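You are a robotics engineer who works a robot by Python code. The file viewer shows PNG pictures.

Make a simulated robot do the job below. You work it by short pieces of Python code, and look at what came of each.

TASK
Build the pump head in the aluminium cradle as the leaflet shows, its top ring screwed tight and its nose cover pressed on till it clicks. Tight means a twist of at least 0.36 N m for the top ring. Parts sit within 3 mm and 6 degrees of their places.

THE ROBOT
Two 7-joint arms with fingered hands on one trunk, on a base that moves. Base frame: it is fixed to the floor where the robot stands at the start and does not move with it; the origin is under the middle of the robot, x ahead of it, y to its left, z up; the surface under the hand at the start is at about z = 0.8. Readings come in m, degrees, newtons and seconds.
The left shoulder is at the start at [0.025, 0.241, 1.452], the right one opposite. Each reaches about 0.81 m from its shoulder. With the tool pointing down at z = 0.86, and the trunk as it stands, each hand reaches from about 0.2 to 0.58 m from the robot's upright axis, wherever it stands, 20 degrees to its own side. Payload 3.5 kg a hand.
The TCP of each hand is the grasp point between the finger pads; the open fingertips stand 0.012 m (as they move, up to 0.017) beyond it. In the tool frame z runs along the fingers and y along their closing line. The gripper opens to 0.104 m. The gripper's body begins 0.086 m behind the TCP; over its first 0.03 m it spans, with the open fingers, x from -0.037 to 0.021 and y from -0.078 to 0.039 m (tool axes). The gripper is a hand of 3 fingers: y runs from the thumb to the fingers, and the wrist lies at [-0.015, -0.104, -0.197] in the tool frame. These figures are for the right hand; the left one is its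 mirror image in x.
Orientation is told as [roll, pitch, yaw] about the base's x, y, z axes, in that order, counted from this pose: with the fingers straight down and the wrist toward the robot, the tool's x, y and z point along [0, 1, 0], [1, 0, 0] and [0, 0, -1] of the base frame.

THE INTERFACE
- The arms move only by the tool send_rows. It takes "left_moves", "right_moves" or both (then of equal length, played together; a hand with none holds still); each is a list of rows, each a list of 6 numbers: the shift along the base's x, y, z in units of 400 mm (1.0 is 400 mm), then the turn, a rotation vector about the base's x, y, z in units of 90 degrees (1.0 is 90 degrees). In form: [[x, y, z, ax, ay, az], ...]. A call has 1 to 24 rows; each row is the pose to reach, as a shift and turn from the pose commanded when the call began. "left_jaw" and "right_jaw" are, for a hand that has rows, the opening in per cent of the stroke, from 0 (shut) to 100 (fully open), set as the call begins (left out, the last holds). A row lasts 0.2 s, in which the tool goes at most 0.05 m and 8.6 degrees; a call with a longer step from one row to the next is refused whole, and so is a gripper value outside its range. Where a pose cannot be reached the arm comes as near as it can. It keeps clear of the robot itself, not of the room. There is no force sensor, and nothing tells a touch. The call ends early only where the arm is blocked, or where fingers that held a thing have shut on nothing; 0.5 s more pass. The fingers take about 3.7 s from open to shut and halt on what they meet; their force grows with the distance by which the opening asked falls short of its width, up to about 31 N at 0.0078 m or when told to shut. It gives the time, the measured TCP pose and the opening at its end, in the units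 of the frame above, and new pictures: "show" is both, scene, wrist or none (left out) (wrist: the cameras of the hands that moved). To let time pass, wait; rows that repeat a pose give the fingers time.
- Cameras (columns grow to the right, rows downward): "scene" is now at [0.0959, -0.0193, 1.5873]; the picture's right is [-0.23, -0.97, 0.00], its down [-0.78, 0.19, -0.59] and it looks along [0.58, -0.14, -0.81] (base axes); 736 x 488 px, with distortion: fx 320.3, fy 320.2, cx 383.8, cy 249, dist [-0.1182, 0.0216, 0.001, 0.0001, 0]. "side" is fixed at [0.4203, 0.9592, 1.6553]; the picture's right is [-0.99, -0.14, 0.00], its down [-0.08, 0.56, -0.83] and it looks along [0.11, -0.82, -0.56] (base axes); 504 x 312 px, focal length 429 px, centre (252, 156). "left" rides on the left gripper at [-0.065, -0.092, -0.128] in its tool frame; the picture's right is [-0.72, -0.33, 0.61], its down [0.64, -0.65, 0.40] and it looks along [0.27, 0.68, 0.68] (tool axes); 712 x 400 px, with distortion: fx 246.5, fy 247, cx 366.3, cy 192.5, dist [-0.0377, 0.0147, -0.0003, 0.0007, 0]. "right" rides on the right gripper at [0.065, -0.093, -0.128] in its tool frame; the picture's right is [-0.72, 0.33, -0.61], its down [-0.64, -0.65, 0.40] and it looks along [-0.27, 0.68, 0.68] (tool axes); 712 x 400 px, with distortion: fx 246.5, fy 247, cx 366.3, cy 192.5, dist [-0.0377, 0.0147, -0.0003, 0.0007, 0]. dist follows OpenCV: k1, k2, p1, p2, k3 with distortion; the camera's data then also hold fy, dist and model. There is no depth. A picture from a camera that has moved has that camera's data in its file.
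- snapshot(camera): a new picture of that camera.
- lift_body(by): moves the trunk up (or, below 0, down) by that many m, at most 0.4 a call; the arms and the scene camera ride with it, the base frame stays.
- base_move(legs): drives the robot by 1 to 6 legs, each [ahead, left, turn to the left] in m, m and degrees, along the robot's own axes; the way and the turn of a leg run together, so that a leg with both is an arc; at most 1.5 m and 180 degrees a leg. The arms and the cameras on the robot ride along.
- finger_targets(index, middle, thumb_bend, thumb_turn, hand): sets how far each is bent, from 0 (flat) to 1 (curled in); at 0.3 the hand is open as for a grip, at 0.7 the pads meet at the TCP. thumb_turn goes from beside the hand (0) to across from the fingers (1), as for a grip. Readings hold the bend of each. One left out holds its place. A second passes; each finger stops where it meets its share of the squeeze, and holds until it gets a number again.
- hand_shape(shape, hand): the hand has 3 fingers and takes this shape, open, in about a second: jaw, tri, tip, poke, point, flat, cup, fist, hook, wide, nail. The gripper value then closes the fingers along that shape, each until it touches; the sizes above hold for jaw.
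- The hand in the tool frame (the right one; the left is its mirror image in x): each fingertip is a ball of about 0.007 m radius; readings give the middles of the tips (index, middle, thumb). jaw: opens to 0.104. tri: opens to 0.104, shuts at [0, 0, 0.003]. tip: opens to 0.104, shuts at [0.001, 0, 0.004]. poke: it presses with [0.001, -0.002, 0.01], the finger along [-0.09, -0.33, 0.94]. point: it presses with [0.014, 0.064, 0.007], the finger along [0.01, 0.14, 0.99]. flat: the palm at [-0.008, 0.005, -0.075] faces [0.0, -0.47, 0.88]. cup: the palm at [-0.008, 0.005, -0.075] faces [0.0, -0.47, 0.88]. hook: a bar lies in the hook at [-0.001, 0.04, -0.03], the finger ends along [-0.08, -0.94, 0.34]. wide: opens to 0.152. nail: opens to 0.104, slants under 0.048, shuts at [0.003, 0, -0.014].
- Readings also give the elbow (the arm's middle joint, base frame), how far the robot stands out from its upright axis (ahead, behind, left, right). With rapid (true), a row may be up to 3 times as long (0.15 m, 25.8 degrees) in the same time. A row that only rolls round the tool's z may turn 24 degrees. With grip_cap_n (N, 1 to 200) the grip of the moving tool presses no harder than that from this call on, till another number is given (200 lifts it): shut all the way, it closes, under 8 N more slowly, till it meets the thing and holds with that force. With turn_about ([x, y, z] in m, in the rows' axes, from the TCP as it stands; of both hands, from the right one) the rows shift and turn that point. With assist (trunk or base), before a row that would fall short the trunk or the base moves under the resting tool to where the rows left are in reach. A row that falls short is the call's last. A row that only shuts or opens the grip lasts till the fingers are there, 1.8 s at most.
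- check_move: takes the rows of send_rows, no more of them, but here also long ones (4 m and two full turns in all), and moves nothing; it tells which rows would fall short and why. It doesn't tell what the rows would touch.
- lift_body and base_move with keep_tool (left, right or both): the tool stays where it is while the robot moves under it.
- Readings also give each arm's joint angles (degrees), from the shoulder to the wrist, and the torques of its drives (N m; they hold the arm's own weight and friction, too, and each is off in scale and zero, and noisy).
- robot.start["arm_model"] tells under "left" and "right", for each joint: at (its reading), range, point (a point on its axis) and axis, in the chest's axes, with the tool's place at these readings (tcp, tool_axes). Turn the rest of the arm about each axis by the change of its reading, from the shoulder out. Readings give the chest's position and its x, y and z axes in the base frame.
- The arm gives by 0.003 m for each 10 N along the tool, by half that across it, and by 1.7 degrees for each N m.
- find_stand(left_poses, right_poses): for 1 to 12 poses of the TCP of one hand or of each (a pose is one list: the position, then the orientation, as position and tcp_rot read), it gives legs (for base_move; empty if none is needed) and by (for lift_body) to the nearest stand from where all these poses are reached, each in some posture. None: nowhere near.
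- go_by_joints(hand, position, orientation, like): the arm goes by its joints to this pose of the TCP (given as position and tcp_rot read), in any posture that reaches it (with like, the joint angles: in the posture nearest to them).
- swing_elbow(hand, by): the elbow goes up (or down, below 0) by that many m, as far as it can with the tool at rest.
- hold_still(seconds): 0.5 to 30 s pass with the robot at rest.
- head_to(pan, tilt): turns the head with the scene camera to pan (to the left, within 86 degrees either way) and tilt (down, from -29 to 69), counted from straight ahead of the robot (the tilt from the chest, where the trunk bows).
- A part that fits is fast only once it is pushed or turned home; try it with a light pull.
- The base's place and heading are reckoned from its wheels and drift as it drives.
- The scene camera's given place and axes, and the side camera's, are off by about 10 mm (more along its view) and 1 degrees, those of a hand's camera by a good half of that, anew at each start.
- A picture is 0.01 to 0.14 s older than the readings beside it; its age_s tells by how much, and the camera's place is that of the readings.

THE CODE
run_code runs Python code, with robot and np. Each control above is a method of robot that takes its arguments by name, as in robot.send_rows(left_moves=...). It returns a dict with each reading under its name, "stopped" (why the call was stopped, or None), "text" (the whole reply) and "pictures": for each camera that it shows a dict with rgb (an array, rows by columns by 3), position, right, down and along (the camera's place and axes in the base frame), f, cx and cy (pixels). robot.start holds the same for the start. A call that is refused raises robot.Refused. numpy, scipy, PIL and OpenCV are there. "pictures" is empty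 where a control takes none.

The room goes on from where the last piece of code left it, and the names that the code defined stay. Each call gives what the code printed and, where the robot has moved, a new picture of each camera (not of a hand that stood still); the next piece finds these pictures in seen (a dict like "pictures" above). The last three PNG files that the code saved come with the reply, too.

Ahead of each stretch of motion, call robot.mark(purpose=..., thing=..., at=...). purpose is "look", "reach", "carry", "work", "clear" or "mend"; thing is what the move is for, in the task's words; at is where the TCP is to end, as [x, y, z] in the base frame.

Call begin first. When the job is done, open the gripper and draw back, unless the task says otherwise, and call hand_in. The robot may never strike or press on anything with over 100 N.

Request:
begin()

```text
The code runs in /workdir/runs/start0.
time_s: 0.0
left_position: [0.3465, -0.0127, 1.0958]
left_tcp_rot: [0.0, -0.1, 0.0]
left_grip_width: 0.1036
left_shape: jaw
left_bend: [0.3, 0.3, 0.3, 0.97]
left_fingertips: [[-0.0055, 0.0577, 0.0033], [0.0115, 0.0591, 0.0033], [-0.0009, -0.0598, 0.0024]]
left_joint angles: [11.1, -3.5, -50.8, 115.1, -22.7, -99.3, 43.1]
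left_joint torques: [8.46, -6.75, 0.87, 6.32, -0.31, 0.58, 0.01]
left_elbow: [0.0989, 0.1993, 1.1587]
right_position: [0.3586, -0.4395, 1.0394]
right_tcp_rot: [-0.1, 0.0, 0.0]
right_grip_width: 0.1038
right_shape: jaw
right_bend: [0.3, 0.3, 0.3, 0.97]
right_fingertips: [[0.0063, 0.0583, 0.0036], [-0.0109, 0.0594, 0.0043], [-0.0007, -0.0587, 0.0017]]
right_joint angles: [-12.0, 82.5, -25.4, 110.0, 31.4, -28.7, 54.8]
right_joint torques: [4.91, 9.99, 5.64, 1.41, -0.14, 0.24, 0.0]
right_elbow: [0.0409, -0.5357, 1.3946]
trunk travel left (down, up): [-0.546, 0.208]
robot x, y, heading: [0.0003, -0.0025, -0.1]
stands out: [0.434, 0.24, 0.302, 0.603]
chest position: [0.0037, 0.0002, 1.4512]
chest axes: [[0.9999, 0.0, -0.0125], [0.0, 1.0, 0.0], [0.0125, 0.0, 0.9999]]
head pan, tilt: [-13.5, 53.7]
at 0 s; pictures: scene, right, left, side
```

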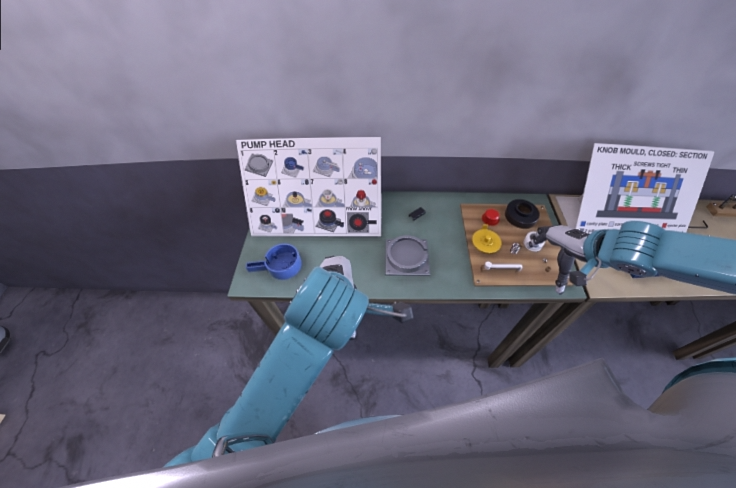

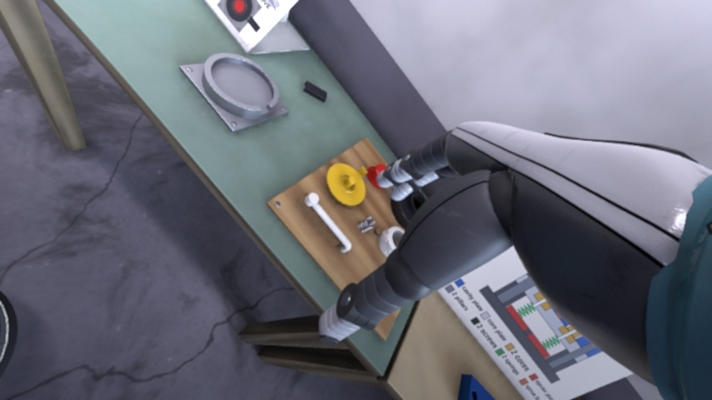

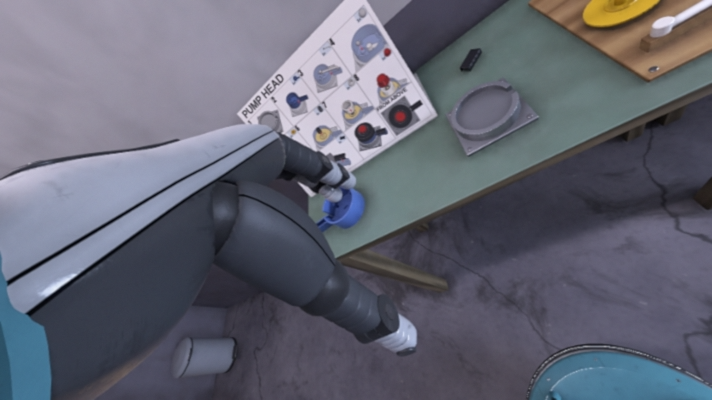

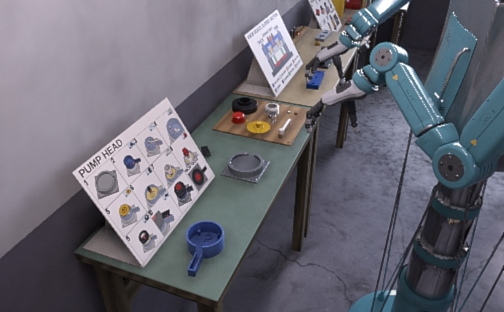

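```python
import cv2, numpy as np
from PIL import Image
P=robot.start['pictures']
for k,v in P.items():
    print(k, {a:(b if a!='rgb' else b.shape) for a,b in v.items()})
def crop(p,x0,y0,x1,y1,s,name):
    im=p['rgb'] if isinstance(p,dict) else p
    c=np.ascontiguousarray(im[y0:y1,x0:x1])
    c=cv2.resize(c,None,fx=s,fy=s,interpolation=cv2.INTER_CUBIC)
    Image.fromarray(c).save(name)
crop(P['scene'],230,130,390,245,8,'a.png')
crop(P['side'],60,90,230,280,6,'b.png')
crop(P['scene'],380,185,580,295,7,'c.png')
print(robot.start.keys())
print(robot.start['arm_model'])
```

```text
scene {'position': array([ 0.0959, -0.0193,  1.5873]), 'right': array([-0.2342, -0.9722,  0.    ]), 'down': array([-0.7836,  0.1887, -0.5919]), 'along': array([ 0.5754, -0.1386, -0.806 ]), 'f': 320.3, 'cx': 383.8, 'cy': 249.0, 'fy': 320.2, 'dist': array([-1.182e-01,  2.160e-02,  1.000e-03,  1.000e-04,  0.000e+00]), 'model': 'radial', 'age_s': 0.048, 'rgb': (488, 736, 3)}
right {'position': array([ 0.2665, -0.3741,  1.1695]), 'right': array([ 0.3274, -0.7196,  0.6125]), 'down': array([-0.6518, -0.6412, -0.4049]), 'along': array([ 0.684 , -0.2667, -0.679 ]), 'f': 246.5, 'cx': 366.3, 'cy': 192.5, 'fy': 247.0, 'dist': array([-0.0377,  0.0147, -0.0003,  0.0007,  0.    ]), 'model': 'radial', 'age_s': 0.044, 'rgb': (400, 712, 3)}
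left {'position': array([ 0.2536, -0.0781,  1.2246]), 'right': array([-0.3263, -0.7194, -0.6132]), 'down': array([-0.6522,  0.641 , -0.4049]), 'along': array([ 0.6842,  0.2677, -0.6783]), 'f': 246.5, 'cx': 366.3, 'cy': 192.5, 'fy': 247.0, 'dist': array([-0.0377,  0.0147, -0.0003,  0.0007,  0.    ]), 'model': 'radial', 'age_s': 0.02, 'rgb': (400, 712, 3)}
side {'position': array([0.4203, 0.9592, 1.6553]), 'right': array([-0.9907, -0.1363,  0.    ]), 'down': array([-0.0766,  0.5564, -0.8274]), 'along': array([ 0.1128, -0.8197, -0.5616]), 'f': 428.6, 'cx': 252.0, 'cy': 156.0, 'age_s': 0.085, 'rgb': (312, 504, 3)}
dict_keys(['stopped', 'text', 'time_s', 'left_position', 'left_tcp_rot', 'left_grip_width', 'left_shape', 'left_bend', 'left_fingertips', 'left_joint angles', 'left_joint torques', 'left_elbow', 'right_position', 'right_tcp_rot', 'right_grip_width', 'right_shape', 'right_bend', 'right_fingertips', 'right_joint angles', 'right_joint torques', 'right_elbow', 'trunk travel left (down, up)', 'robot x, y, heading', 'stands out', 'chest position', 'chest axes', 'head pan, tilt', 'pictures', 'arm_model'])
{'left': {'at': [11.15, -3.51, -50.8, 115.1, -22.75, -99.32, 43.1], 'range': [[-66.0, 170.0], [-23.0, 147.0], [-147.0, 147.0], [2.0, 144.0], [-164.0, 164.0], [-115.0, 115.0], [-172.0, 172.0]], 'point': [[0.02, 0.1735, 0.0], [0.02, 0.2405, 0.0], [0.0375, 0.235, -0.0886], [0.0958, 0.1998, -0.2905], [0.1502, 0.1287, -0.2633], [0.2395, 0.0011, -0.1557], [0.2731, 0.0011, -0.1992]], 'axis': [[0.0, -1.0, 0.0], [0.9811, 0.0, 0.1934], [-0.193, 0.0612, 0.9793], [-0.7678, -0.6309, -0.1119], [-0.4714, 0.6745, -0.5682], [-0.5403, -0.7301, -0.4184], [-0.6115, -0.0009, 0.7912]], 'slides': [False, False, False, False, False, False, False], 'tcp': [0.3463, -0.0138, -0.3517], 'tool_axes':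 [[-0.0005, 1.0, 0.0008], [0.9999, 0.0005, 0.0122], [0.0122, 0.0008, -0.9999]]}, 'right': {'at': [-12.05, 82.47, -25.42, 110.03, 31.43, -28.71, 54.77], 'range': [[-66.0, 170.0], [-23.0, 147.0], [-147.0, 147.0], [2.0, 144.0], [-164.0, 164.0], [-115.0, 115.0], [-172.0, 172.0]], 'point': [[0.02, -0.1735, 0.0], [0.02, -0.2405, 0.0], [0.0175, -0.3302, -0.0116], [0.0346, -0.5379, -0.056], [0.109, -0.5291, -0.1121], [0.252, -0.4549, -0.2114], [0.2857, -0.4548, -0.2549]], 'axis': [[0.0, -1.0, 0.0], [-0.978, 0.0, 0.2088], [-0.0273, -0.9914, -0.1281], [0.6068, -0.1183, 0.786], [0.7557, 0.3925, -0.5243], [0.6463, -0.5766, 0.4999], [0.6118, 0.0001, -0.791]], 'slides': [False, False, False, False, False, False, False], 'tcp': [0.359, -0.4397, -0.4073], 'tool_axes': [[-0.0003, 1.0, -0.0002], [0.9999, 0.0003, 0.0126], [0.0126, -0.0002, -0.9999]]}}
at 0 s; pictures: a.png, b.png, c.png
```

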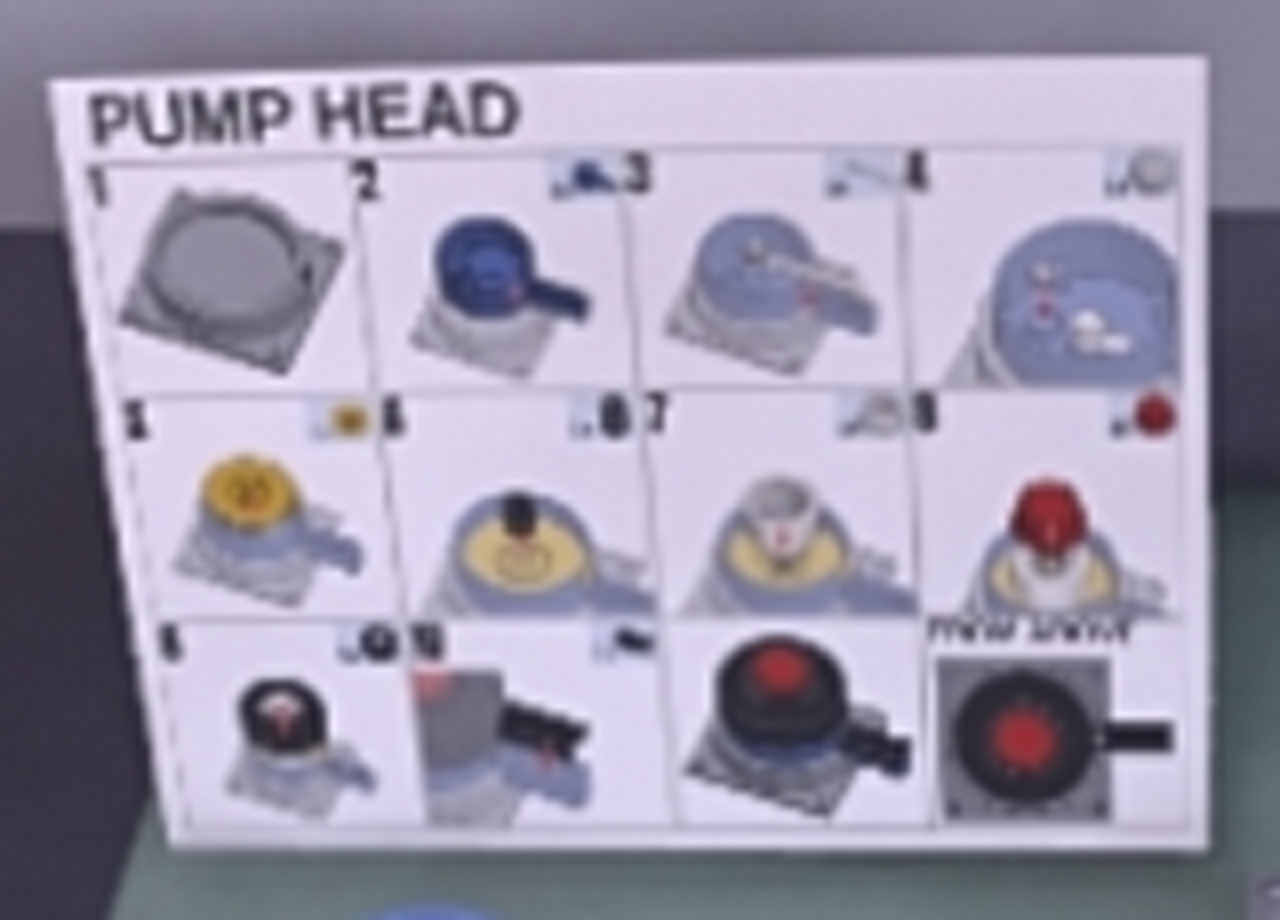

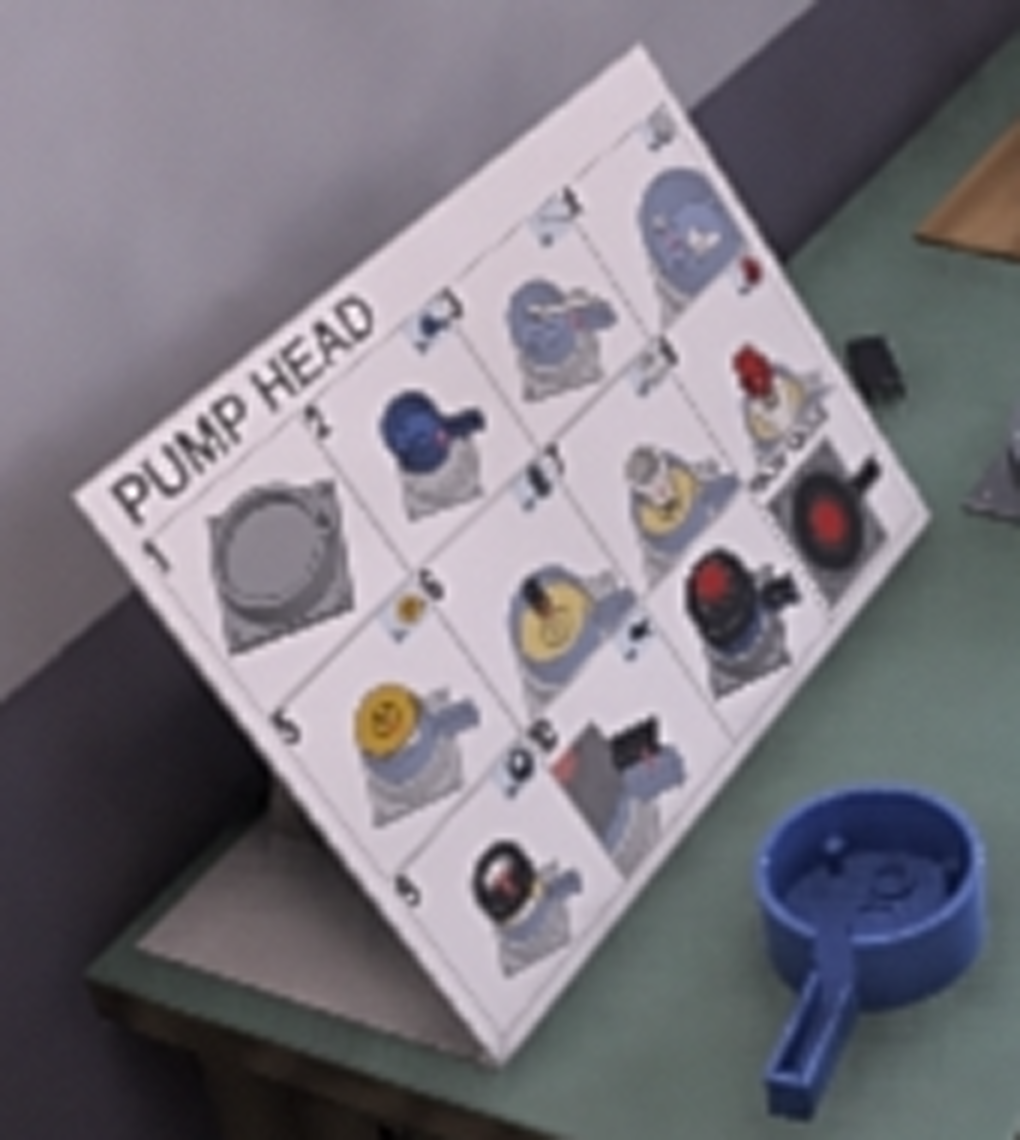

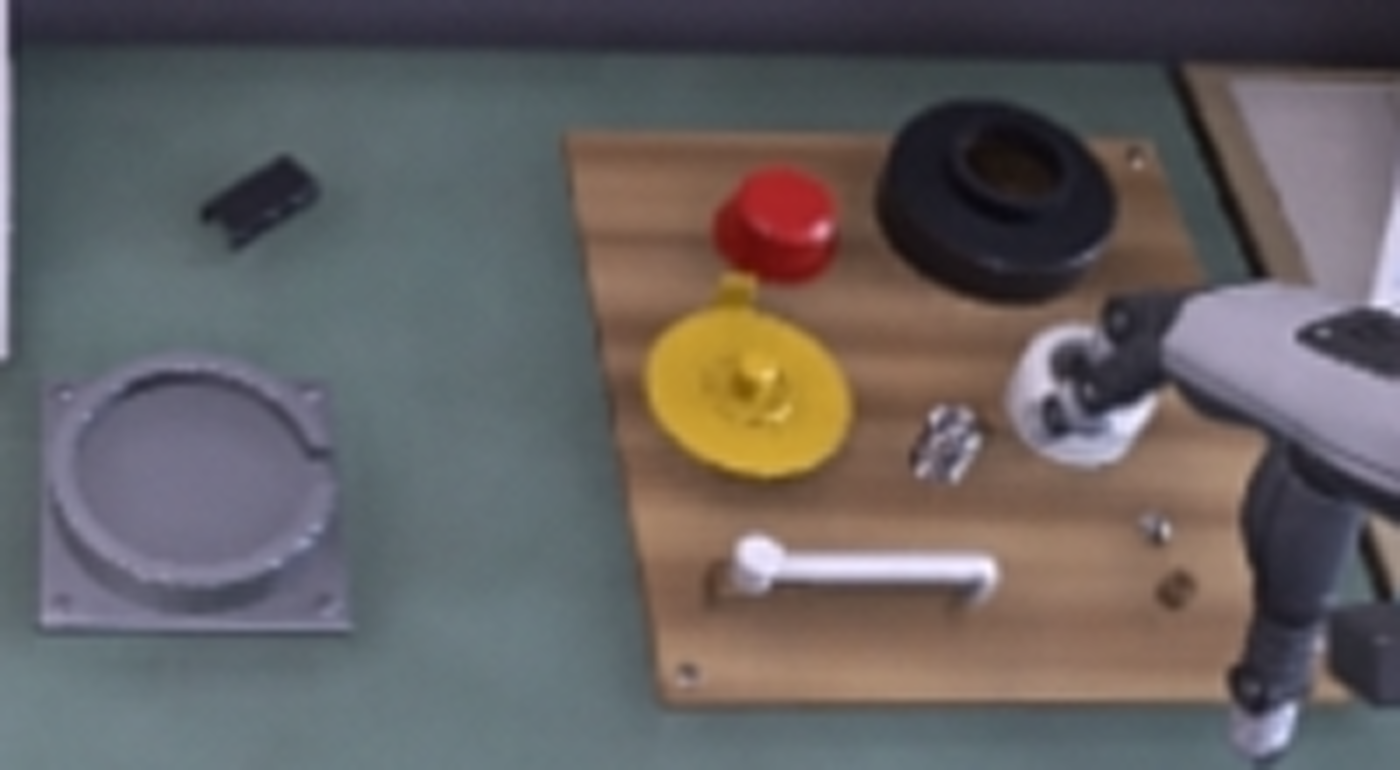

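```python
crop(P['left'],230,0,450,200,6,'a.png')
crop(P['right'],260,130,440,300,7,'b.png')
crop(P['side'],190,85,320,195,9,'c.png')
def ray(p,u,v):
    f=p['f'];fy=p.get('fy',f)
    K=np.array([[f,0,p['cx']],[0,fy,p['cy']],[0,0,1]])
    d=np.array(p.get('dist',np.zeros(5)),float)
    xy=cv2.undistortPointsIter(np.array([[[u,v]]],float),K,d,None,None,(cv2.TERM_CRITERIA_COUNT|cv2.TERM_CRITERIA_EPS,100,1e-9))[0,0]
    r=np.array(p['right'])*xy[0]+np.array(p['down'])*xy[1]+np.array(p['along'])
    return r/np.linalg.norm(r)
def onz(p,u,v,z):
    r=ray(p,u,v);o=np.array(p['position']);return o+r*(z-o[2])/r[2]
def proj(p,X):
    X=np.atleast_2d(np.array(X,float))-np.array(p['position'])
    R=np.array([p['right'],p['down'],p['along']])
    c=X@R.T
    f=p['f'];fy=p.get('fy',f)
    K=np.array([[f,0,p['cx']],[0,fy,p['cy']],[0,0,1]])
    d=np.array(p.get('dist',np.zeros(5)),float)
    uv,_=cv2.projectPoints(c.reshape(-1,1,3),np.zeros(3),np.zeros(3),K,d)
    return uv.reshape(-1,2)
def tri(obs):
    A=np.zeros((3,3));b=np.zeros(3)
    for p,u,v in obs:
        r=ray(p,u,v);M=np.eye(3)-np.outer(r,r);A+=M;b+=M@np.array(p['position'])
    X=np.linalg.solve(A,b)
    return X,[np.round(proj(p,X)[0]-[u,v],1) for p,u,v in obs]
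np.set_printoptions(precision=4,suppress=True)
S=P['scene']
for n,(u,v) in dict(cradle=(407.5,254),body=(283,262),nose=(250,267),cover=(417,214),red=(491,217),ring=(522,213),yel=(487,241),spring=(515,248),sleeve=(534,242),tubeL=(488,266),tubeR=(521,267),ball=(545,260),hole=(548,269),tblFL=(228,296),tblFR=(585,300),leafL=(251,236),leafR=(381,236)).items():
    print(n,onz(S,u,v,0.81))
```

```text
cradle [ 0.6163 -0.2173  0.81  ]
body [0.6744 0.1481 0.81  ]
nose [0.6794 0.2464 0.81  ]
cover [ 0.764  -0.2924  0.81  ]
red [ 0.6956 -0.5278  0.81  ]
ring [ 0.6884 -0.6411  0.81  ]
yel [ 0.6058 -0.4719  0.81  ]
spring [ 0.5601 -0.5467  0.81  ]
sleeve [ 0.567  -0.6186  0.81  ]
tubeL [ 0.5192 -0.4357  0.81  ]
tubeR [ 0.4919 -0.5316  0.81  ]
ball [ 0.4967 -0.6177  0.81  ]
hole [ 0.4653 -0.6098  0.81  ]
tblFL [0.5946 0.3086 0.81  ]
tblFR [ 0.3447 -0.6633  0.81  ]
leafL [0.7994 0.2446 0.81  ]
leafR [ 0.7015 -0.1562  0.81  ]
at 0 s; pictures: a.png, b.png, c.png
```

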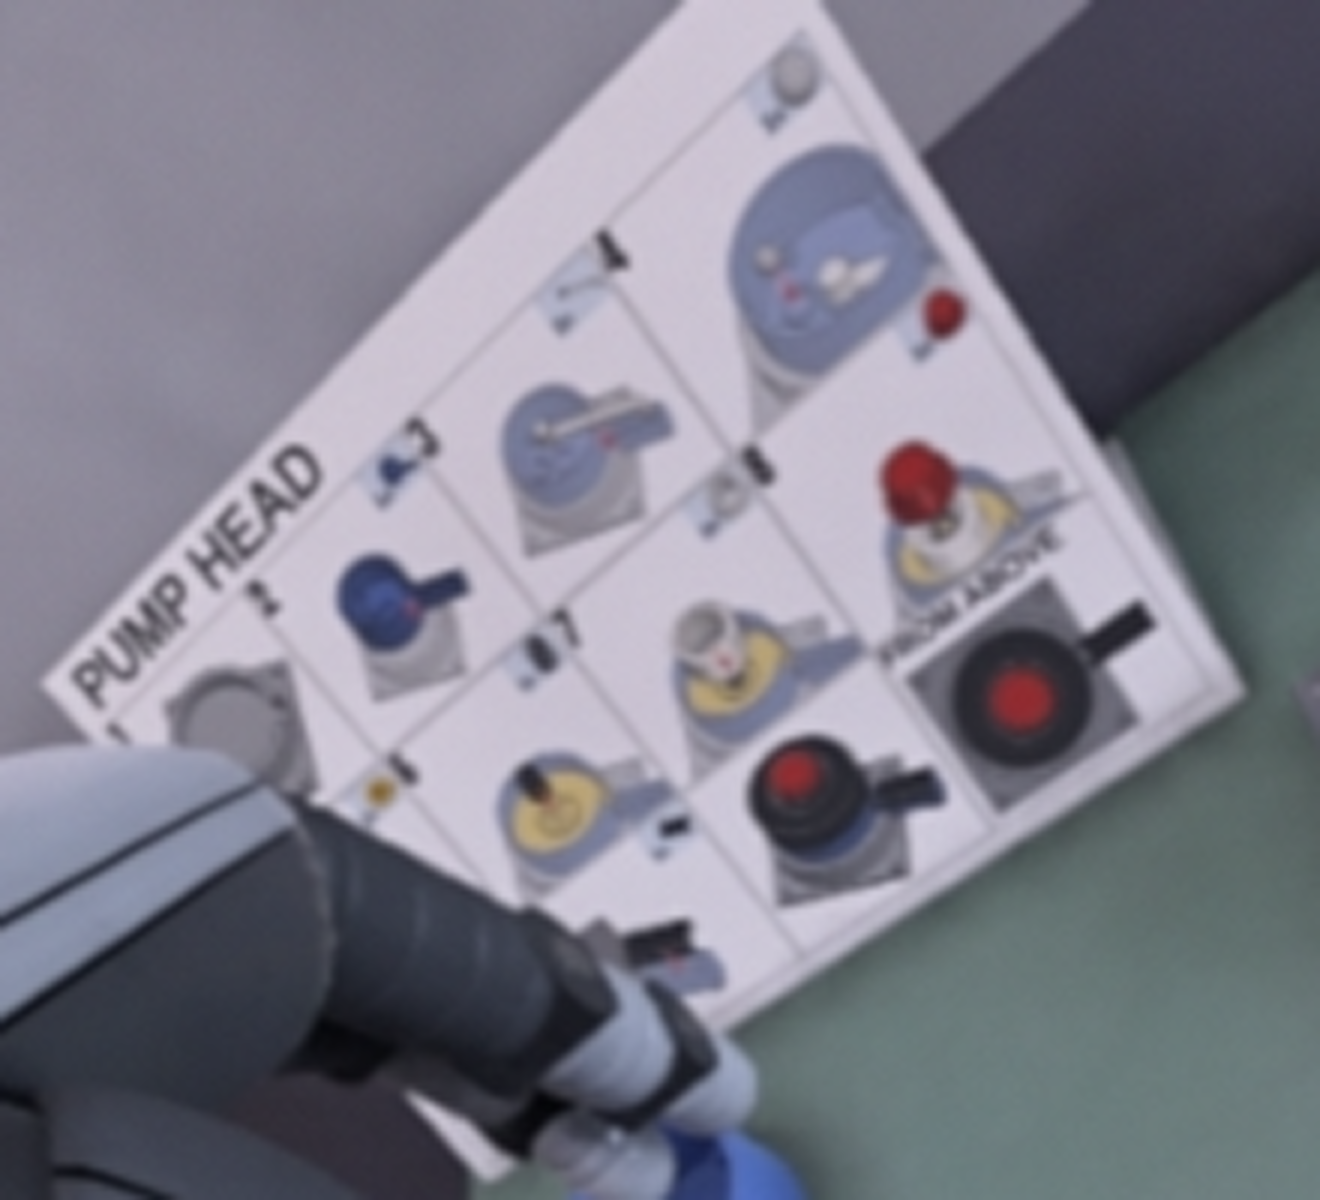

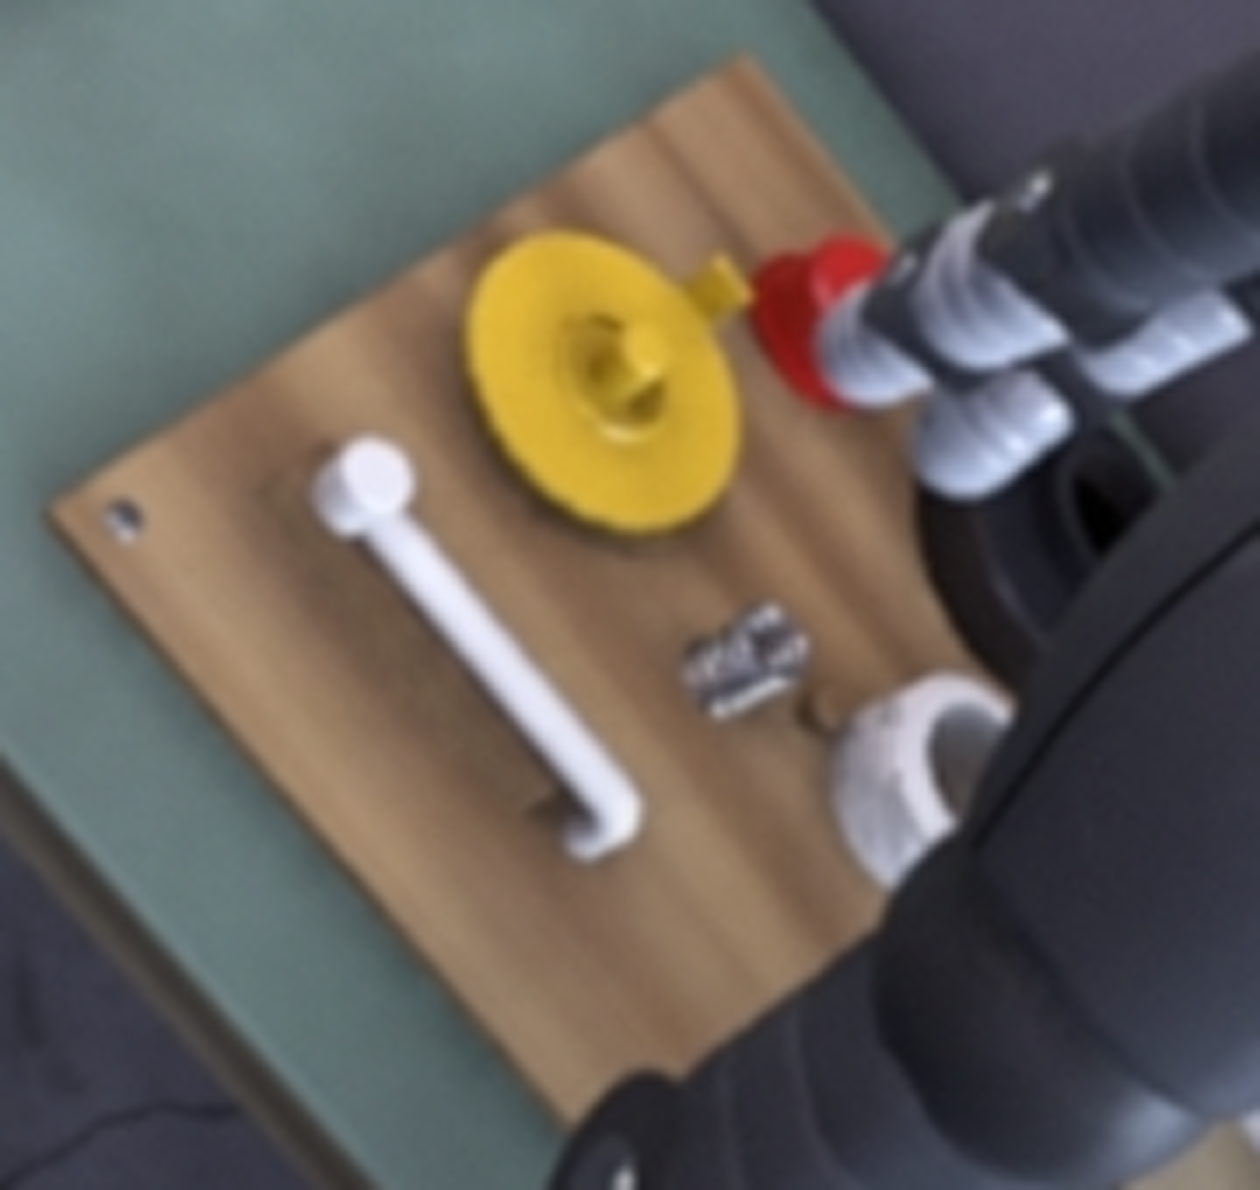

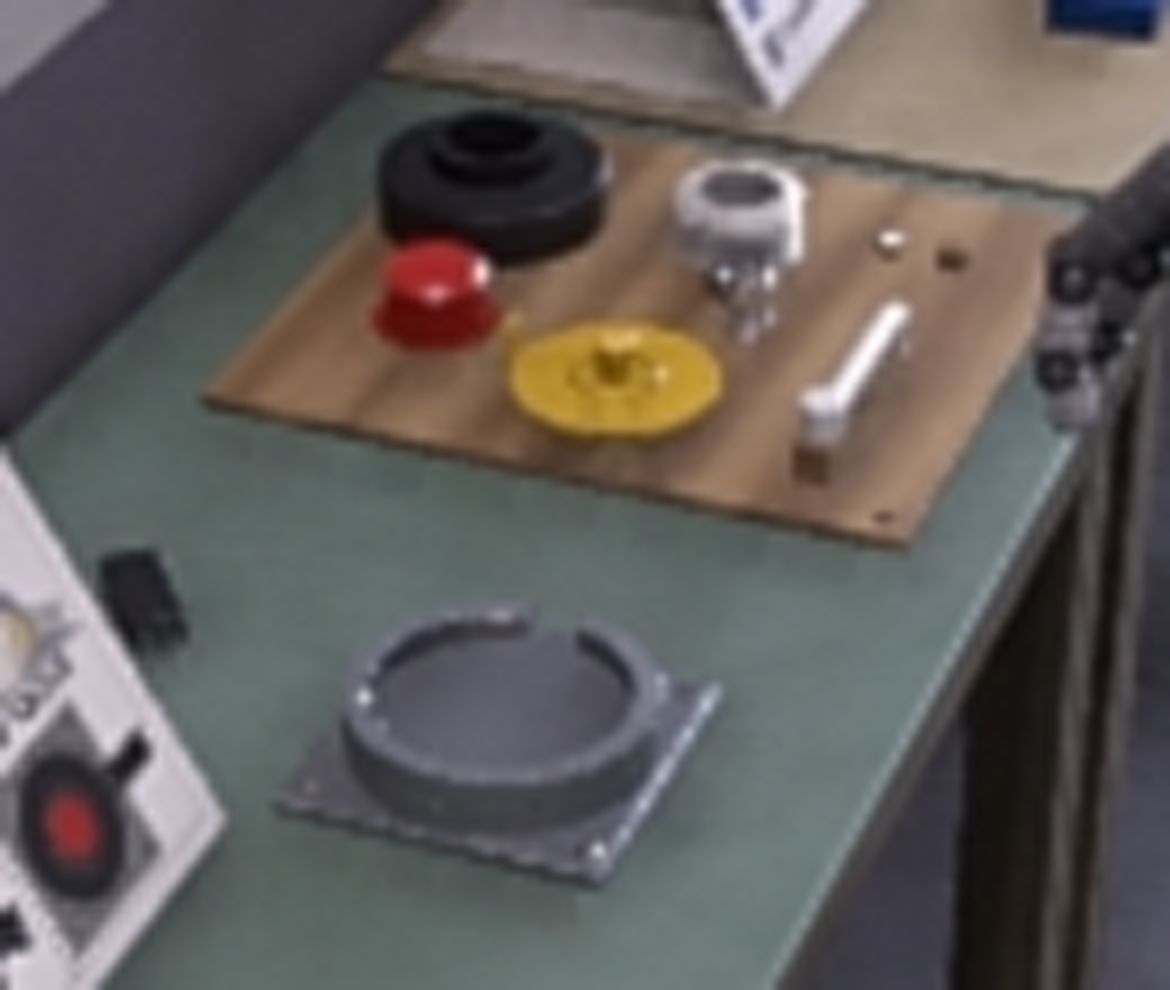

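```python
from scipy.spatial.transform import Rotation as Rot
from scipy.optimize import least_squares
def grid(p,x0,y0,x1,y1,s,name,step=10,gamma=1.0,pts=None,lines=None):
    im=p['rgb'] if isinstance(p,dict) else p
    x0=max(0,int(x0));y0=max(0,int(y0));x1=min(im.shape[1],int(x1));y1=min(im.shape[0],int(y1))
    c=np.ascontiguousarray(im[y0:y1,x0:x1])
    c=cv2.resize(c,None,fx=s,fy=s,interpolation=cv2.INTER_CUBIC)
    if gamma!=1: c=(255*(c/255.)**gamma).astype(np.uint8)
    T=lambda q:((np.array(q,float)-[x0,y0]+0.5)*s-0.5)
    if step:
        for x in range((x0//step+1)*step,x1,step):
            X=int(round((x-x0+0.5)*s-0.5));cv2.line(c,(X,0),(X,8),(255,255,0),1);cv2.putText(c,str(x),(X-12,20),0,0.4,(255,255,0),1)
        for y in range((y0//step+1)*step,y1,step):
            Y=int(round((y-y0+0.5)*s-0.5));cv2.line(c,(0,Y),(8,Y),(255,255,0),1);cv2.putText(c,str(y),(10,Y+4),0,0.4,(255,255,0),1)
    cols=[(0,255,0),(255,0,255),(0,255,255),(255,128,0),(255,0,0),(255,255,255)]
    if lines is not None:
        for i,L in enumerate(lines):
            cv2.polylines(c,[np.round(T(L)*16).astype(np.int32)],False,cols[i%6],1,cv2.LINE_AA,4)
    if pts is not None:
        for q in pts:
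            cv2.circle(c,tuple(np.round(T(q)).astype(int)),2,(255,0,0),-1)
    Image.fromarray(c).save(name)
    return c
grid(P['right'],170,35,340,145,7,'a.png')
grid(P['left'],435,0,712,165,5,'b.png')
grid(P['side'],175,210,240,285,12,'c.png')
# board corner front-left, board screw, cradle corners
print(tri([(S,380+665/7,185+705/7),(P['right'],260+48/7,130+508/7),(P['side'],190+908/9,85+543/9)]))
print(tri([(S,380+567/7,185+133/7),(P['right'],260+743/7,130+55/7),(P['side'],190+203/9,85+397/9)]))
```

```text
(array([ 0.4646, -0.3727,  0.8071]), [array([0.4, 1.1]), array([-2.1,  0.7]), array([-1.4, -0.9])])
(array([ 0.7721, -0.4502,  0.8073]), [array([-0.5,  1. ]), array([-0.5,  0.6]), array([-0.7, -1.2])])
at 0 s; pictures: a.png, b.png, c.png
```

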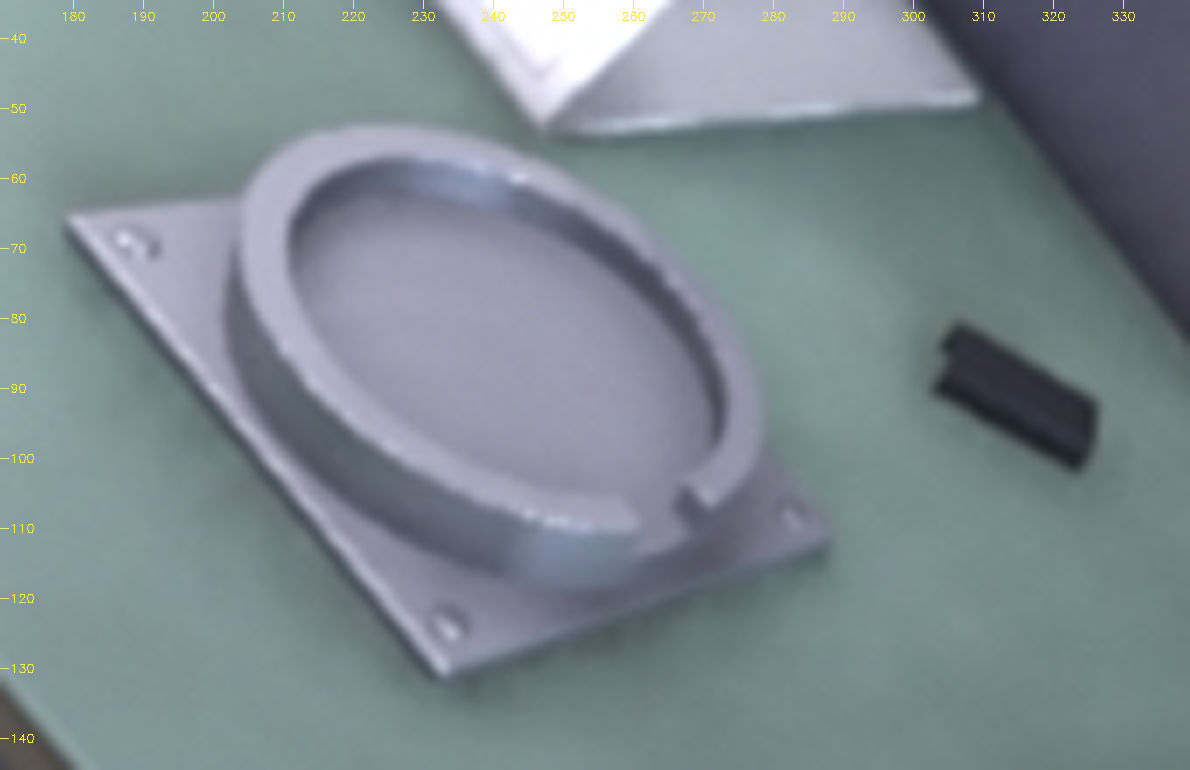

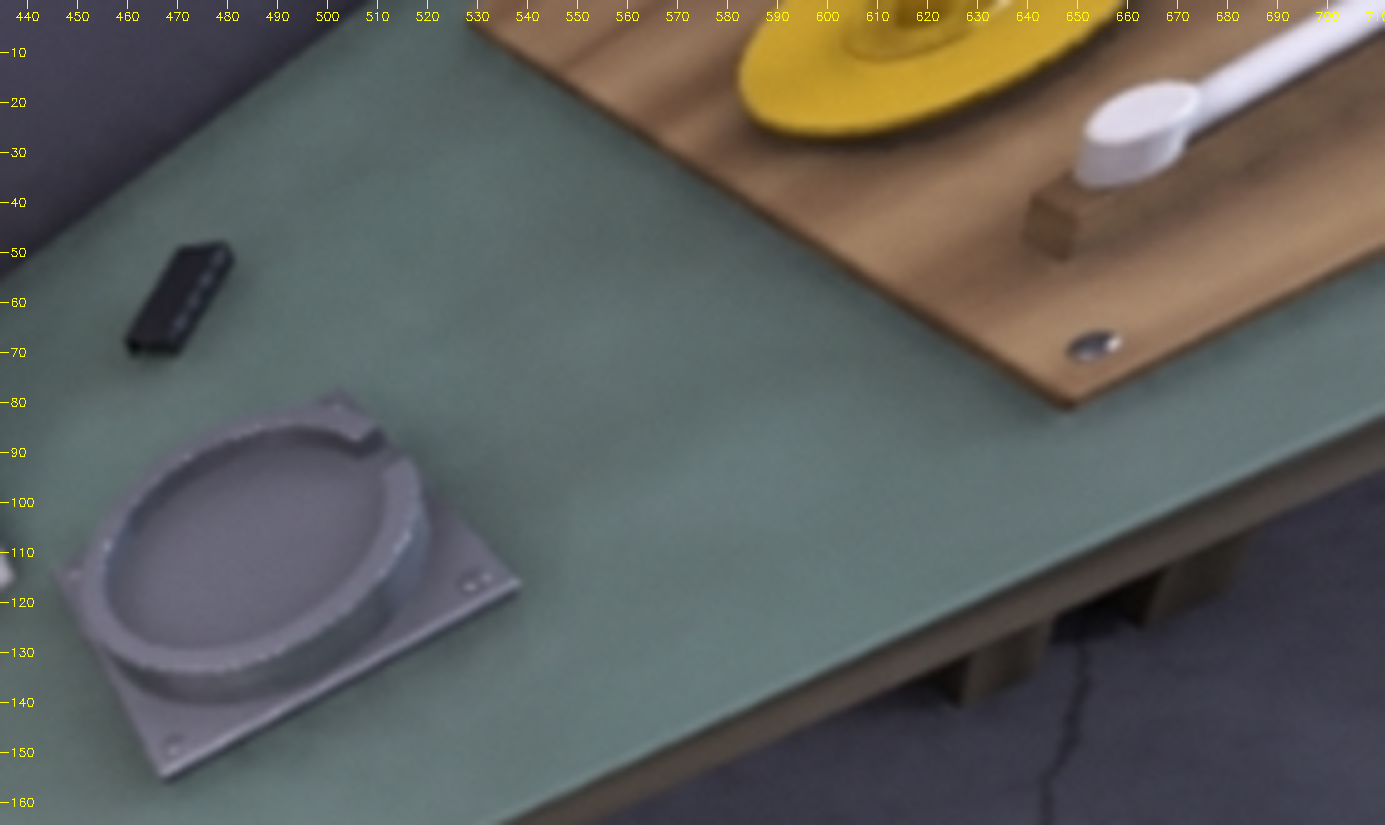

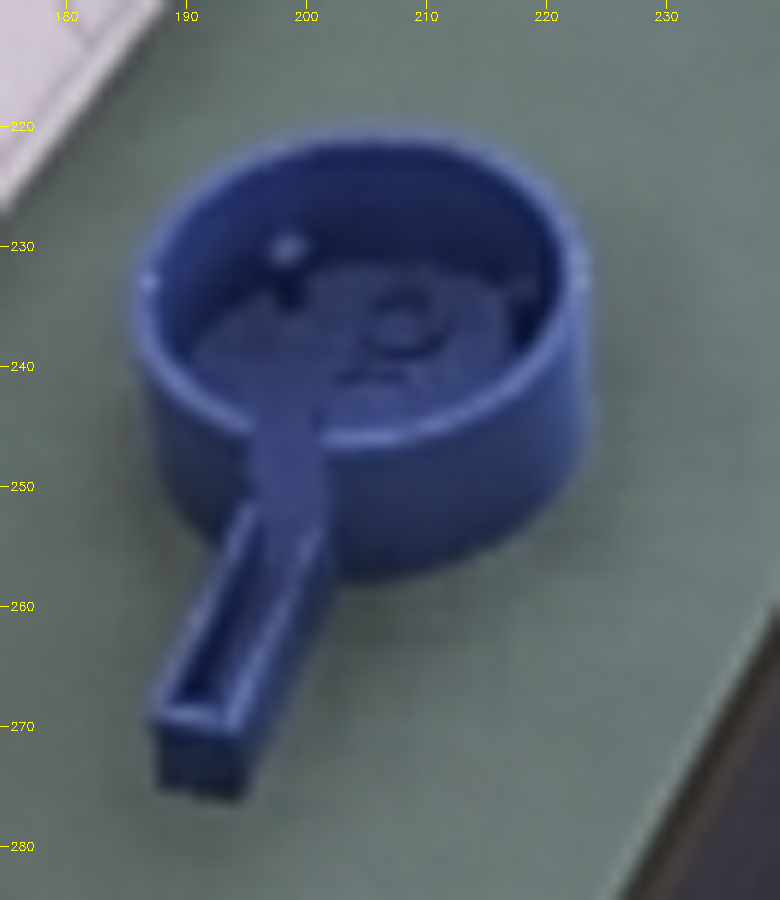

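```python
Rr,Ll,Sd=P['right'],P['left'],P['side']
cr=lambda x,y:(380+(x+.5)/7-.5,185+(y+.5)/7-.5)
sd=lambda x,y:(190+(x+.5)/9-.5,85+(y+.5)/9-.5)
print('cradle FL',tri([(S,*cr(42,622)),(Rr,179.3,65.5),(Ll,467.5,154.5),(Sd,*sd(603,878))]))
print('cradle FR',tri([(S,*cr(352,625)),(Rr,233.2,130.5),(Ll,539,116),(Sd,*sd(722,688))]))
print('cradle BR',tri([(S,*cr(328,380)),(Rr,288,111),(Ll,502,77.5)]))
print('cradle BL',tri([(S,*cr(42,380)),(Ll,445.5,113.5),(Sd,*sd(277,800))]))
print('body top',tri([(S,283,258),(Sd,204.5,233.3)]))
for uv in [(185.3,234),(223.5,233)]: print(onz(Sd,*uv,0.85))
R0=np.array([[0,1,0],[1,0,0],[0,0,-1.]]).T
def rpy2R(rpy): return Rot.from_euler('xyz',rpy,degrees=True).as_matrix()@R0
def R2rpy(R): return Rot.from_matrix(R@R0.T).as_euler('xyz',degrees=True)
AM=robot.start['arm_model']
def fk(hand,q,full=False):
    m=AM[hand];R=np.eye(3);t=np.zeros(3);pts=[]
    for i in range(7):
        a=np.array(m['axis'][i]);a=a/np.linalg.norm(a);p=np.array(m['point'][i])
        pts.append(R@p+t)
        Ri=Rot.from_rotvec(a*np.radians(q[i]-m['at'][i])).as_matrix()
        t=t+R@(p-Ri@p);R=R@Ri
    pos=R@np.array(m['tcp'])+t;Rt=R@np.array(m['tool_axes']).T
    return (pos,Rt,pts) if full else (pos,Rt)
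def ik(hand,pos,Rt,q0,margin=3):
    m=AM[hand];rg=np.array(m['range']);lo=rg[:,0]+margin;hi=rg[:,1]-margin
    q0=np.clip(q0,lo+.01,hi-.01)
    def f(q):
        p,R=fk(hand,q)
        return np.r_[(p-pos)*1000,np.degrees(Rot.from_matrix(R@Rt.T).as_rotvec())*3,(q-q0)*0.01]
    s=least_squares(f,q0,bounds=(lo,hi),max_nfev=60)
    return s.x,np.linalg.norm(s.fun[:6])
for h in ['left','right']:
    p,R,pts=fk(h,AM[h]['at'],True);print(np.linalg.norm(pts[3]-pts[1]),np.linalg.norm(pts[5]-pts[3]))
def sweep(hand,pos,yaws):
    q=np.array(AM[hand]['at']);out=[]
    for y in yaws:
        q,e=ik(hand,np.array(pos),rpy2R([0,0,y]),q)
        el=fk(hand,q,True)[2][3]
        print(hand,pos,y,np.round(q),round(e,1),np.round(el,2))
dz=0.84-1.30
sweep('left',[0.37,0.42,dz],range(0,-181,-30));sweep('left',[0.37,0.42,dz],range(30,151,30))
sweep('left',[0.40,0.05,dz],range(0,-181,-30));sweep('left',[0.40,0.05,dz],range(30,151,30))
```

```text
cradle FL (array([ 0.5605, -0.136 ,  0.8107]), [array([-0.1,  1.5]), array([0.8, 0.9]), array([-0.4,  2. ]), array([-1.3, -1.8])])
cradle FR (array([ 0.5295, -0.2607,  0.81  ]), [array([0.7, 1.4]), array([-0.2,  0.9]), array([-2.3,  1.9]), array([-1. , -1.5])])
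cradle BR (array([ 0.6505, -0.2897,  0.8165]), [array([0.8, 0.5]), array([ 1.2, -1. ]), array([-0.8,  1.5])])
cradle BL (array([ 0.6861, -0.1687,  0.8088]), [array([0.5, 0.5]), array([0. , 2.8]), array([-1.2, -1.7])])
body top (array([0.6652, 0.1428, 0.8348]), [array([-0.2,  1.4]), array([-1.1, -1.1])])
[0.7064 0.1708 0.85  ]
[0.6073 0.1534 0.85  ]
0.30297257301610653 0.27982569574647714
0.30297841507275736 0.2798230154937224
left [0.37, 0.42, -0.4600000000000001] 0 [-15.  44.   2. 102.  37. -48.  10.] 0.0 [-0.01  0.45 -0.22]
left [0.37, 0.42, -0.4600000000000001] -30 [-10.  49.   0.  91.  71. -50. -39.] 0.0 [ 0.01  0.47 -0.2 ]
left [0.37, 0.42, -0.4600000000000001] -60 [  4.  48.  -5.  76.  85. -70. -77.] 0.0 [ 0.06  0.46 -0.2 ]
left [0.37, 0.42, -0.4600000000000001] -90 [  21.   45.  -15.   60.   84.  -89. -106.] 0.0 [ 0.12  0.45 -0.19]
left [0.37, 0.42, -0.4600000000000001] -120 [  36.   40.  -27.   46.   76. -102. -133.] 0.0 [ 0.18  0.43 -0.18]
left [0.37, 0.42, -0.4600000000000001] -150 [  43.   36.  -39.   41.   67. -108. -157.] 0.0 [ 0.21  0.41 -0.17]
left [0.37, 0.42, -0.4600000000000001] -180 [  59.   42.  -89.   53.   90.  -97. -169.] 3.8 [ 0.23  0.42 -0.12]
left [0.37, 0.42, -0.4600000000000001] 30 [-12.  30.   4. 107.   8. -65.  40.] 0.0 [-0.01  0.39 -0.26]
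left [0.37, 0.42, -0.4600000000000001] 60 [ -4.  17.   4. 105. -14. -82.  60.] 0.0 [ 0.03  0.33 -0.29]
left [0.37, 0.42, -0.4600000000000001] 90 [  6.   9.   5.  96. -29. -97.  79.] 0.0 [ 0.08  0.29 -0.29]
left [0.37, 0.42, -0.4600000000000001] 120 [  17.    4.   11.   82.  -37. -108.   99.] 0.0 [ 0.14  0.27 -0.28]
left [0.37, 0.42, -0.4600000000000001] 150 [  31.   -2.   29.   65.  -48. -112.  118.] 0.0 [ 0.2   0.24 -0.25]
left [0.4, 0.05, -0.4600000000000001] 0 [ 10.   7. -43.  99. -14. -75.  45.] 0.0 [ 0.09  0.26 -0.29]
left [0.4, 0.05, -0.4600000000000001] -30 [ 17.  19. -47. 100.  13. -63.  21.] 0.0 [ 0.12  0.32 -0.27]
left [0.4, 0.05, -0.4600000000000001] -60 [ 26.  24. -51.  93.  44. -56. -15.] 0.0 [ 0.16  0.34 -0.25]
left [0.4, 0.05, -0.4600000000000001] -90 [ 33.  20. -51.  80.  67. -66. -56.] 0.0 [ 0.19  0.32 -0.23]
left [0.4, 0.05, -0.4600000000000001] -120 [ 42.  12. -54.  61.  77. -81. -89.] 0.0 [ 0.23  0.28 -0.21]
left [0.4, 0.05, -0.4600000000000001] -150 [  52.    1.  -60.   39.   77.  -94. -119.] 0.0 [ 0.27  0.22 -0.18]
left [0.4, 0.05, -0.4600000000000001] -180 [  60.  -15.  -70.   11.   73.  -99. -154.] 3.2 [ 0.27  0.13 -0.14]
left [0.4, 0.05, -0.4600000000000001] 30 [ 11.  -4. -42.  91. -31. -89.  69.] 0.0 [ 0.1   0.2  -0.29]
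left [0.4, 0.05, -0.4600000000000001] 60 [  15.  -16.  -36.   76.  -41. -101.   92.] 0.0 [ 0.12  0.14 -0.27]
left [0.4, 0.05, -0.4600000000000001] 90 [  27.  -20.  -34.   57.  -30. -112.  123.] 2.4 [ 0.17  0.12 -0.24]
left [0.4, 0.05, -0.4600000000000001] 120 [  49.  -17.  -61.   33.   27. -112.  165.] 0.0 [ 0.24  0.13 -0.17]
left [0.4, 0.05, -0.4600000000000001] 150 [  47.  -20.  -16.   28.   -2. -112.  169.] 27.8 [ 0.24  0.13 -0.17]
at 0 s; pictures: none, as the robot has not moved
```

```python
LOG=[]
def rec(r,tag,cams=()):
    global last
    last=r
    pics=dict(r.get('pictures') or {})
    for c in cams:
        if c not in pics:
            pics.update(robot.snapshot(camera=c)['pictures'])
    e=dict(r);e['pictures']=pics;e['tag']=tag;LOG.append(e)
    print('#',len(LOG)-1,tag,'stopped:',r.get('stopped'))
    return e
rec(robot.start,'start')
robot.mark(purpose='reach',thing='pump body on the bench',at=[0.595,-0.163,1.096])
r=robot.base_move(legs=[[0.268,-0.033,-14.2]])
print(r['text'])
e=rec(r,'stand',['scene','left','right','side'])
```

```text
# 0 start stopped: None
time_s: 2.9
left_position: [0.5864, -0.1682, 1.0958]
left_tcp_rot: [0.0, 0.0, -15.0]
left_grip_width: 0.1036
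left_shape: jaw
left_bend: [0.3, 0.3, 0.3, 0.97]
left_fingertips: [[-0.0055, 0.0577, 0.0033], [0.0115, 0.0591, 0.0033], [-0.0009, -0.0598, 0.0024]]
left_joint angles: [15.2, -0.3, -54.4, 115.1, -18.7, -101.3, 48.4]
left_joint torques: [9.14, -5.8, 1.58, 6.17, -0.28, 0.47, -0.01]
left_elbow: [0.4263, 0.1157, 1.1631]
right_position: [0.4877, -0.5823, 1.0407]
right_tcp_rot: [0.1, 0.0, -15.0]
right_grip_width: 0.1036
right_shape: jaw
right_bend: [0.3, 0.3, 0.3, 0.97]
right_fingertips: [[0.0063, 0.0583, 0.0036], [-0.0109, 0.0594, 0.0043], [-0.0007, -0.0587, 0.0017]]
right_joint angles: [-12.1, 82.5, -25.4, 110.1, 31.4, -28.7, 54.8]
right_joint torques: [5.38, 9.48, 5.43, 1.1, -0.08, 0.24, -0.02]
right_elbow: [0.1513, -0.5927, 1.3955]
trunk travel left (down, up): [-0.546, 0.208]
robot x, y, heading: [0.2525, -0.0627, -15.0]
stands out: [0.435, 0.24, 0.305, 0.603]
chest position: [0.2604, -0.0649, 1.4517]
chest axes: [[0.9657, -0.2592, -0.0133], [0.2592, 0.9658, 0.0002], [0.0128, -0.0036, 0.9999]]
head pan, tilt: [-13.5, 53.7]
# 1 stand stopped: None
at 3 s; pictures: scene, right, left, side
```

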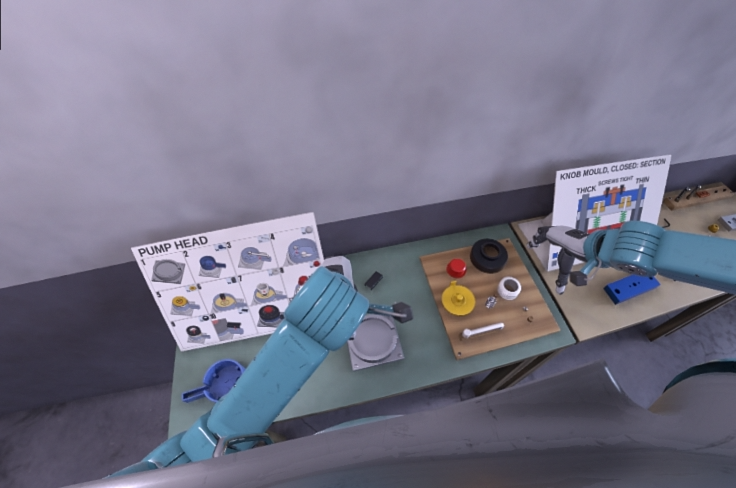

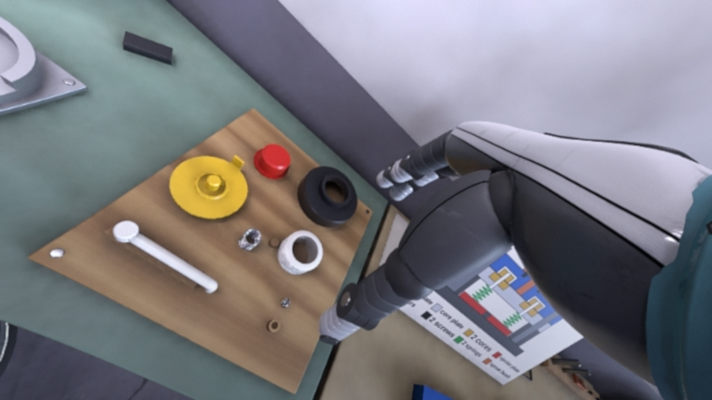

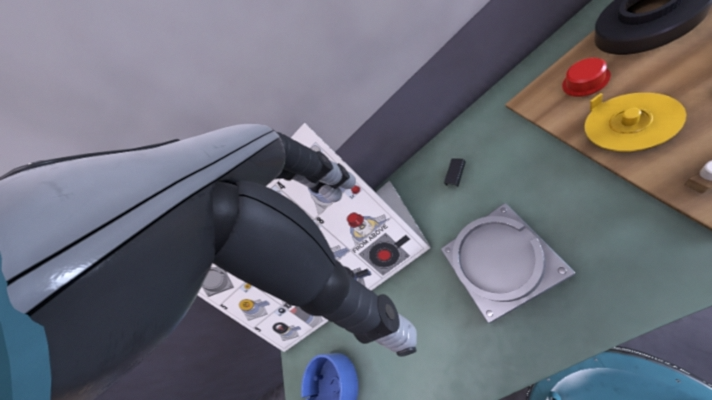

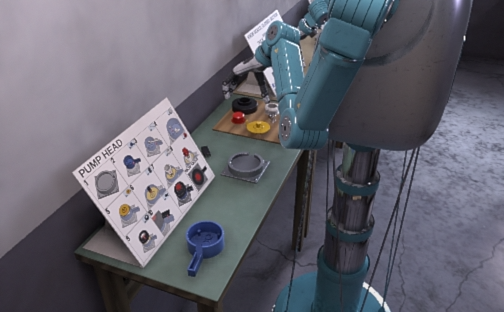

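```python
robot.mark(purpose='reach',thing='pump body on the bench',at=[0.586,-0.168,0.956])
r=robot.lift_body(by=-0.14)
print(r['text'])
e=rec(r,'lower',['scene','left','right','side'])
grid(e['pictures']['scene'],90,150,320,320,6,'a.png',step=0)
```

```text
time_s: 5.2
left_position: [0.5855, -0.167, 0.9573]
left_tcp_rot: [0.0, 0.0, -15.0]
left_grip_width: 0.1036
left_shape: jaw
left_bend: [0.3, 0.3, 0.3, 0.97]
left_fingertips: [[-0.0055, 0.0577, 0.0033], [0.0115, 0.0591, 0.0033], [-0.0009, -0.0598, 0.0024]]
left_joint angles: [15.8, -0.3, -55.7, 117.8, -20.8, -102.8, 48.3]
left_joint torques: [7.9, -5.63, 1.41, 5.73, -0.28, 0.66, 0.04]
left_elbow: [0.4295, 0.112, 1.0186]
right_position: [0.4893, -0.5821, 0.9008]
right_tcp_rot: [0.1, 0.0, -15.0]
right_grip_width: 0.1036
right_shape: jaw
right_bend: [0.3, 0.3, 0.3, 0.97]
right_fingertips: [[0.0063, 0.0583, 0.0036], [-0.0109, 0.0594, 0.0043], [-0.0007, -0.0587, 0.0017]]
right_joint angles: [-18.5, 86.9, -21.0, 112.8, 23.4, -26.3, 65.8]
right_joint torques: [5.81, 9.28, 5.21, 0.93, -0.08, 0.14, -0.02]
right_elbow: [0.1667, -0.6003, 1.2728]
trunk travel left (down, up): [-0.406, 0.348]
robot x, y, heading: [0.2528, -0.0628, -15.0]
stands out: [0.435, 0.24, 0.305, 0.604]
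chest position: [0.2759, -0.07, 1.3121]
chest axes: [[0.9641, -0.259, -0.0582], [0.2595, 0.9658, 0.0], [0.0562, -0.0151, 0.9983]]
head pan, tilt: [-13.5, 53.7]
# 2 lower stopped: None
at 5 s; pictures: scene, right, left, side, a.png
```

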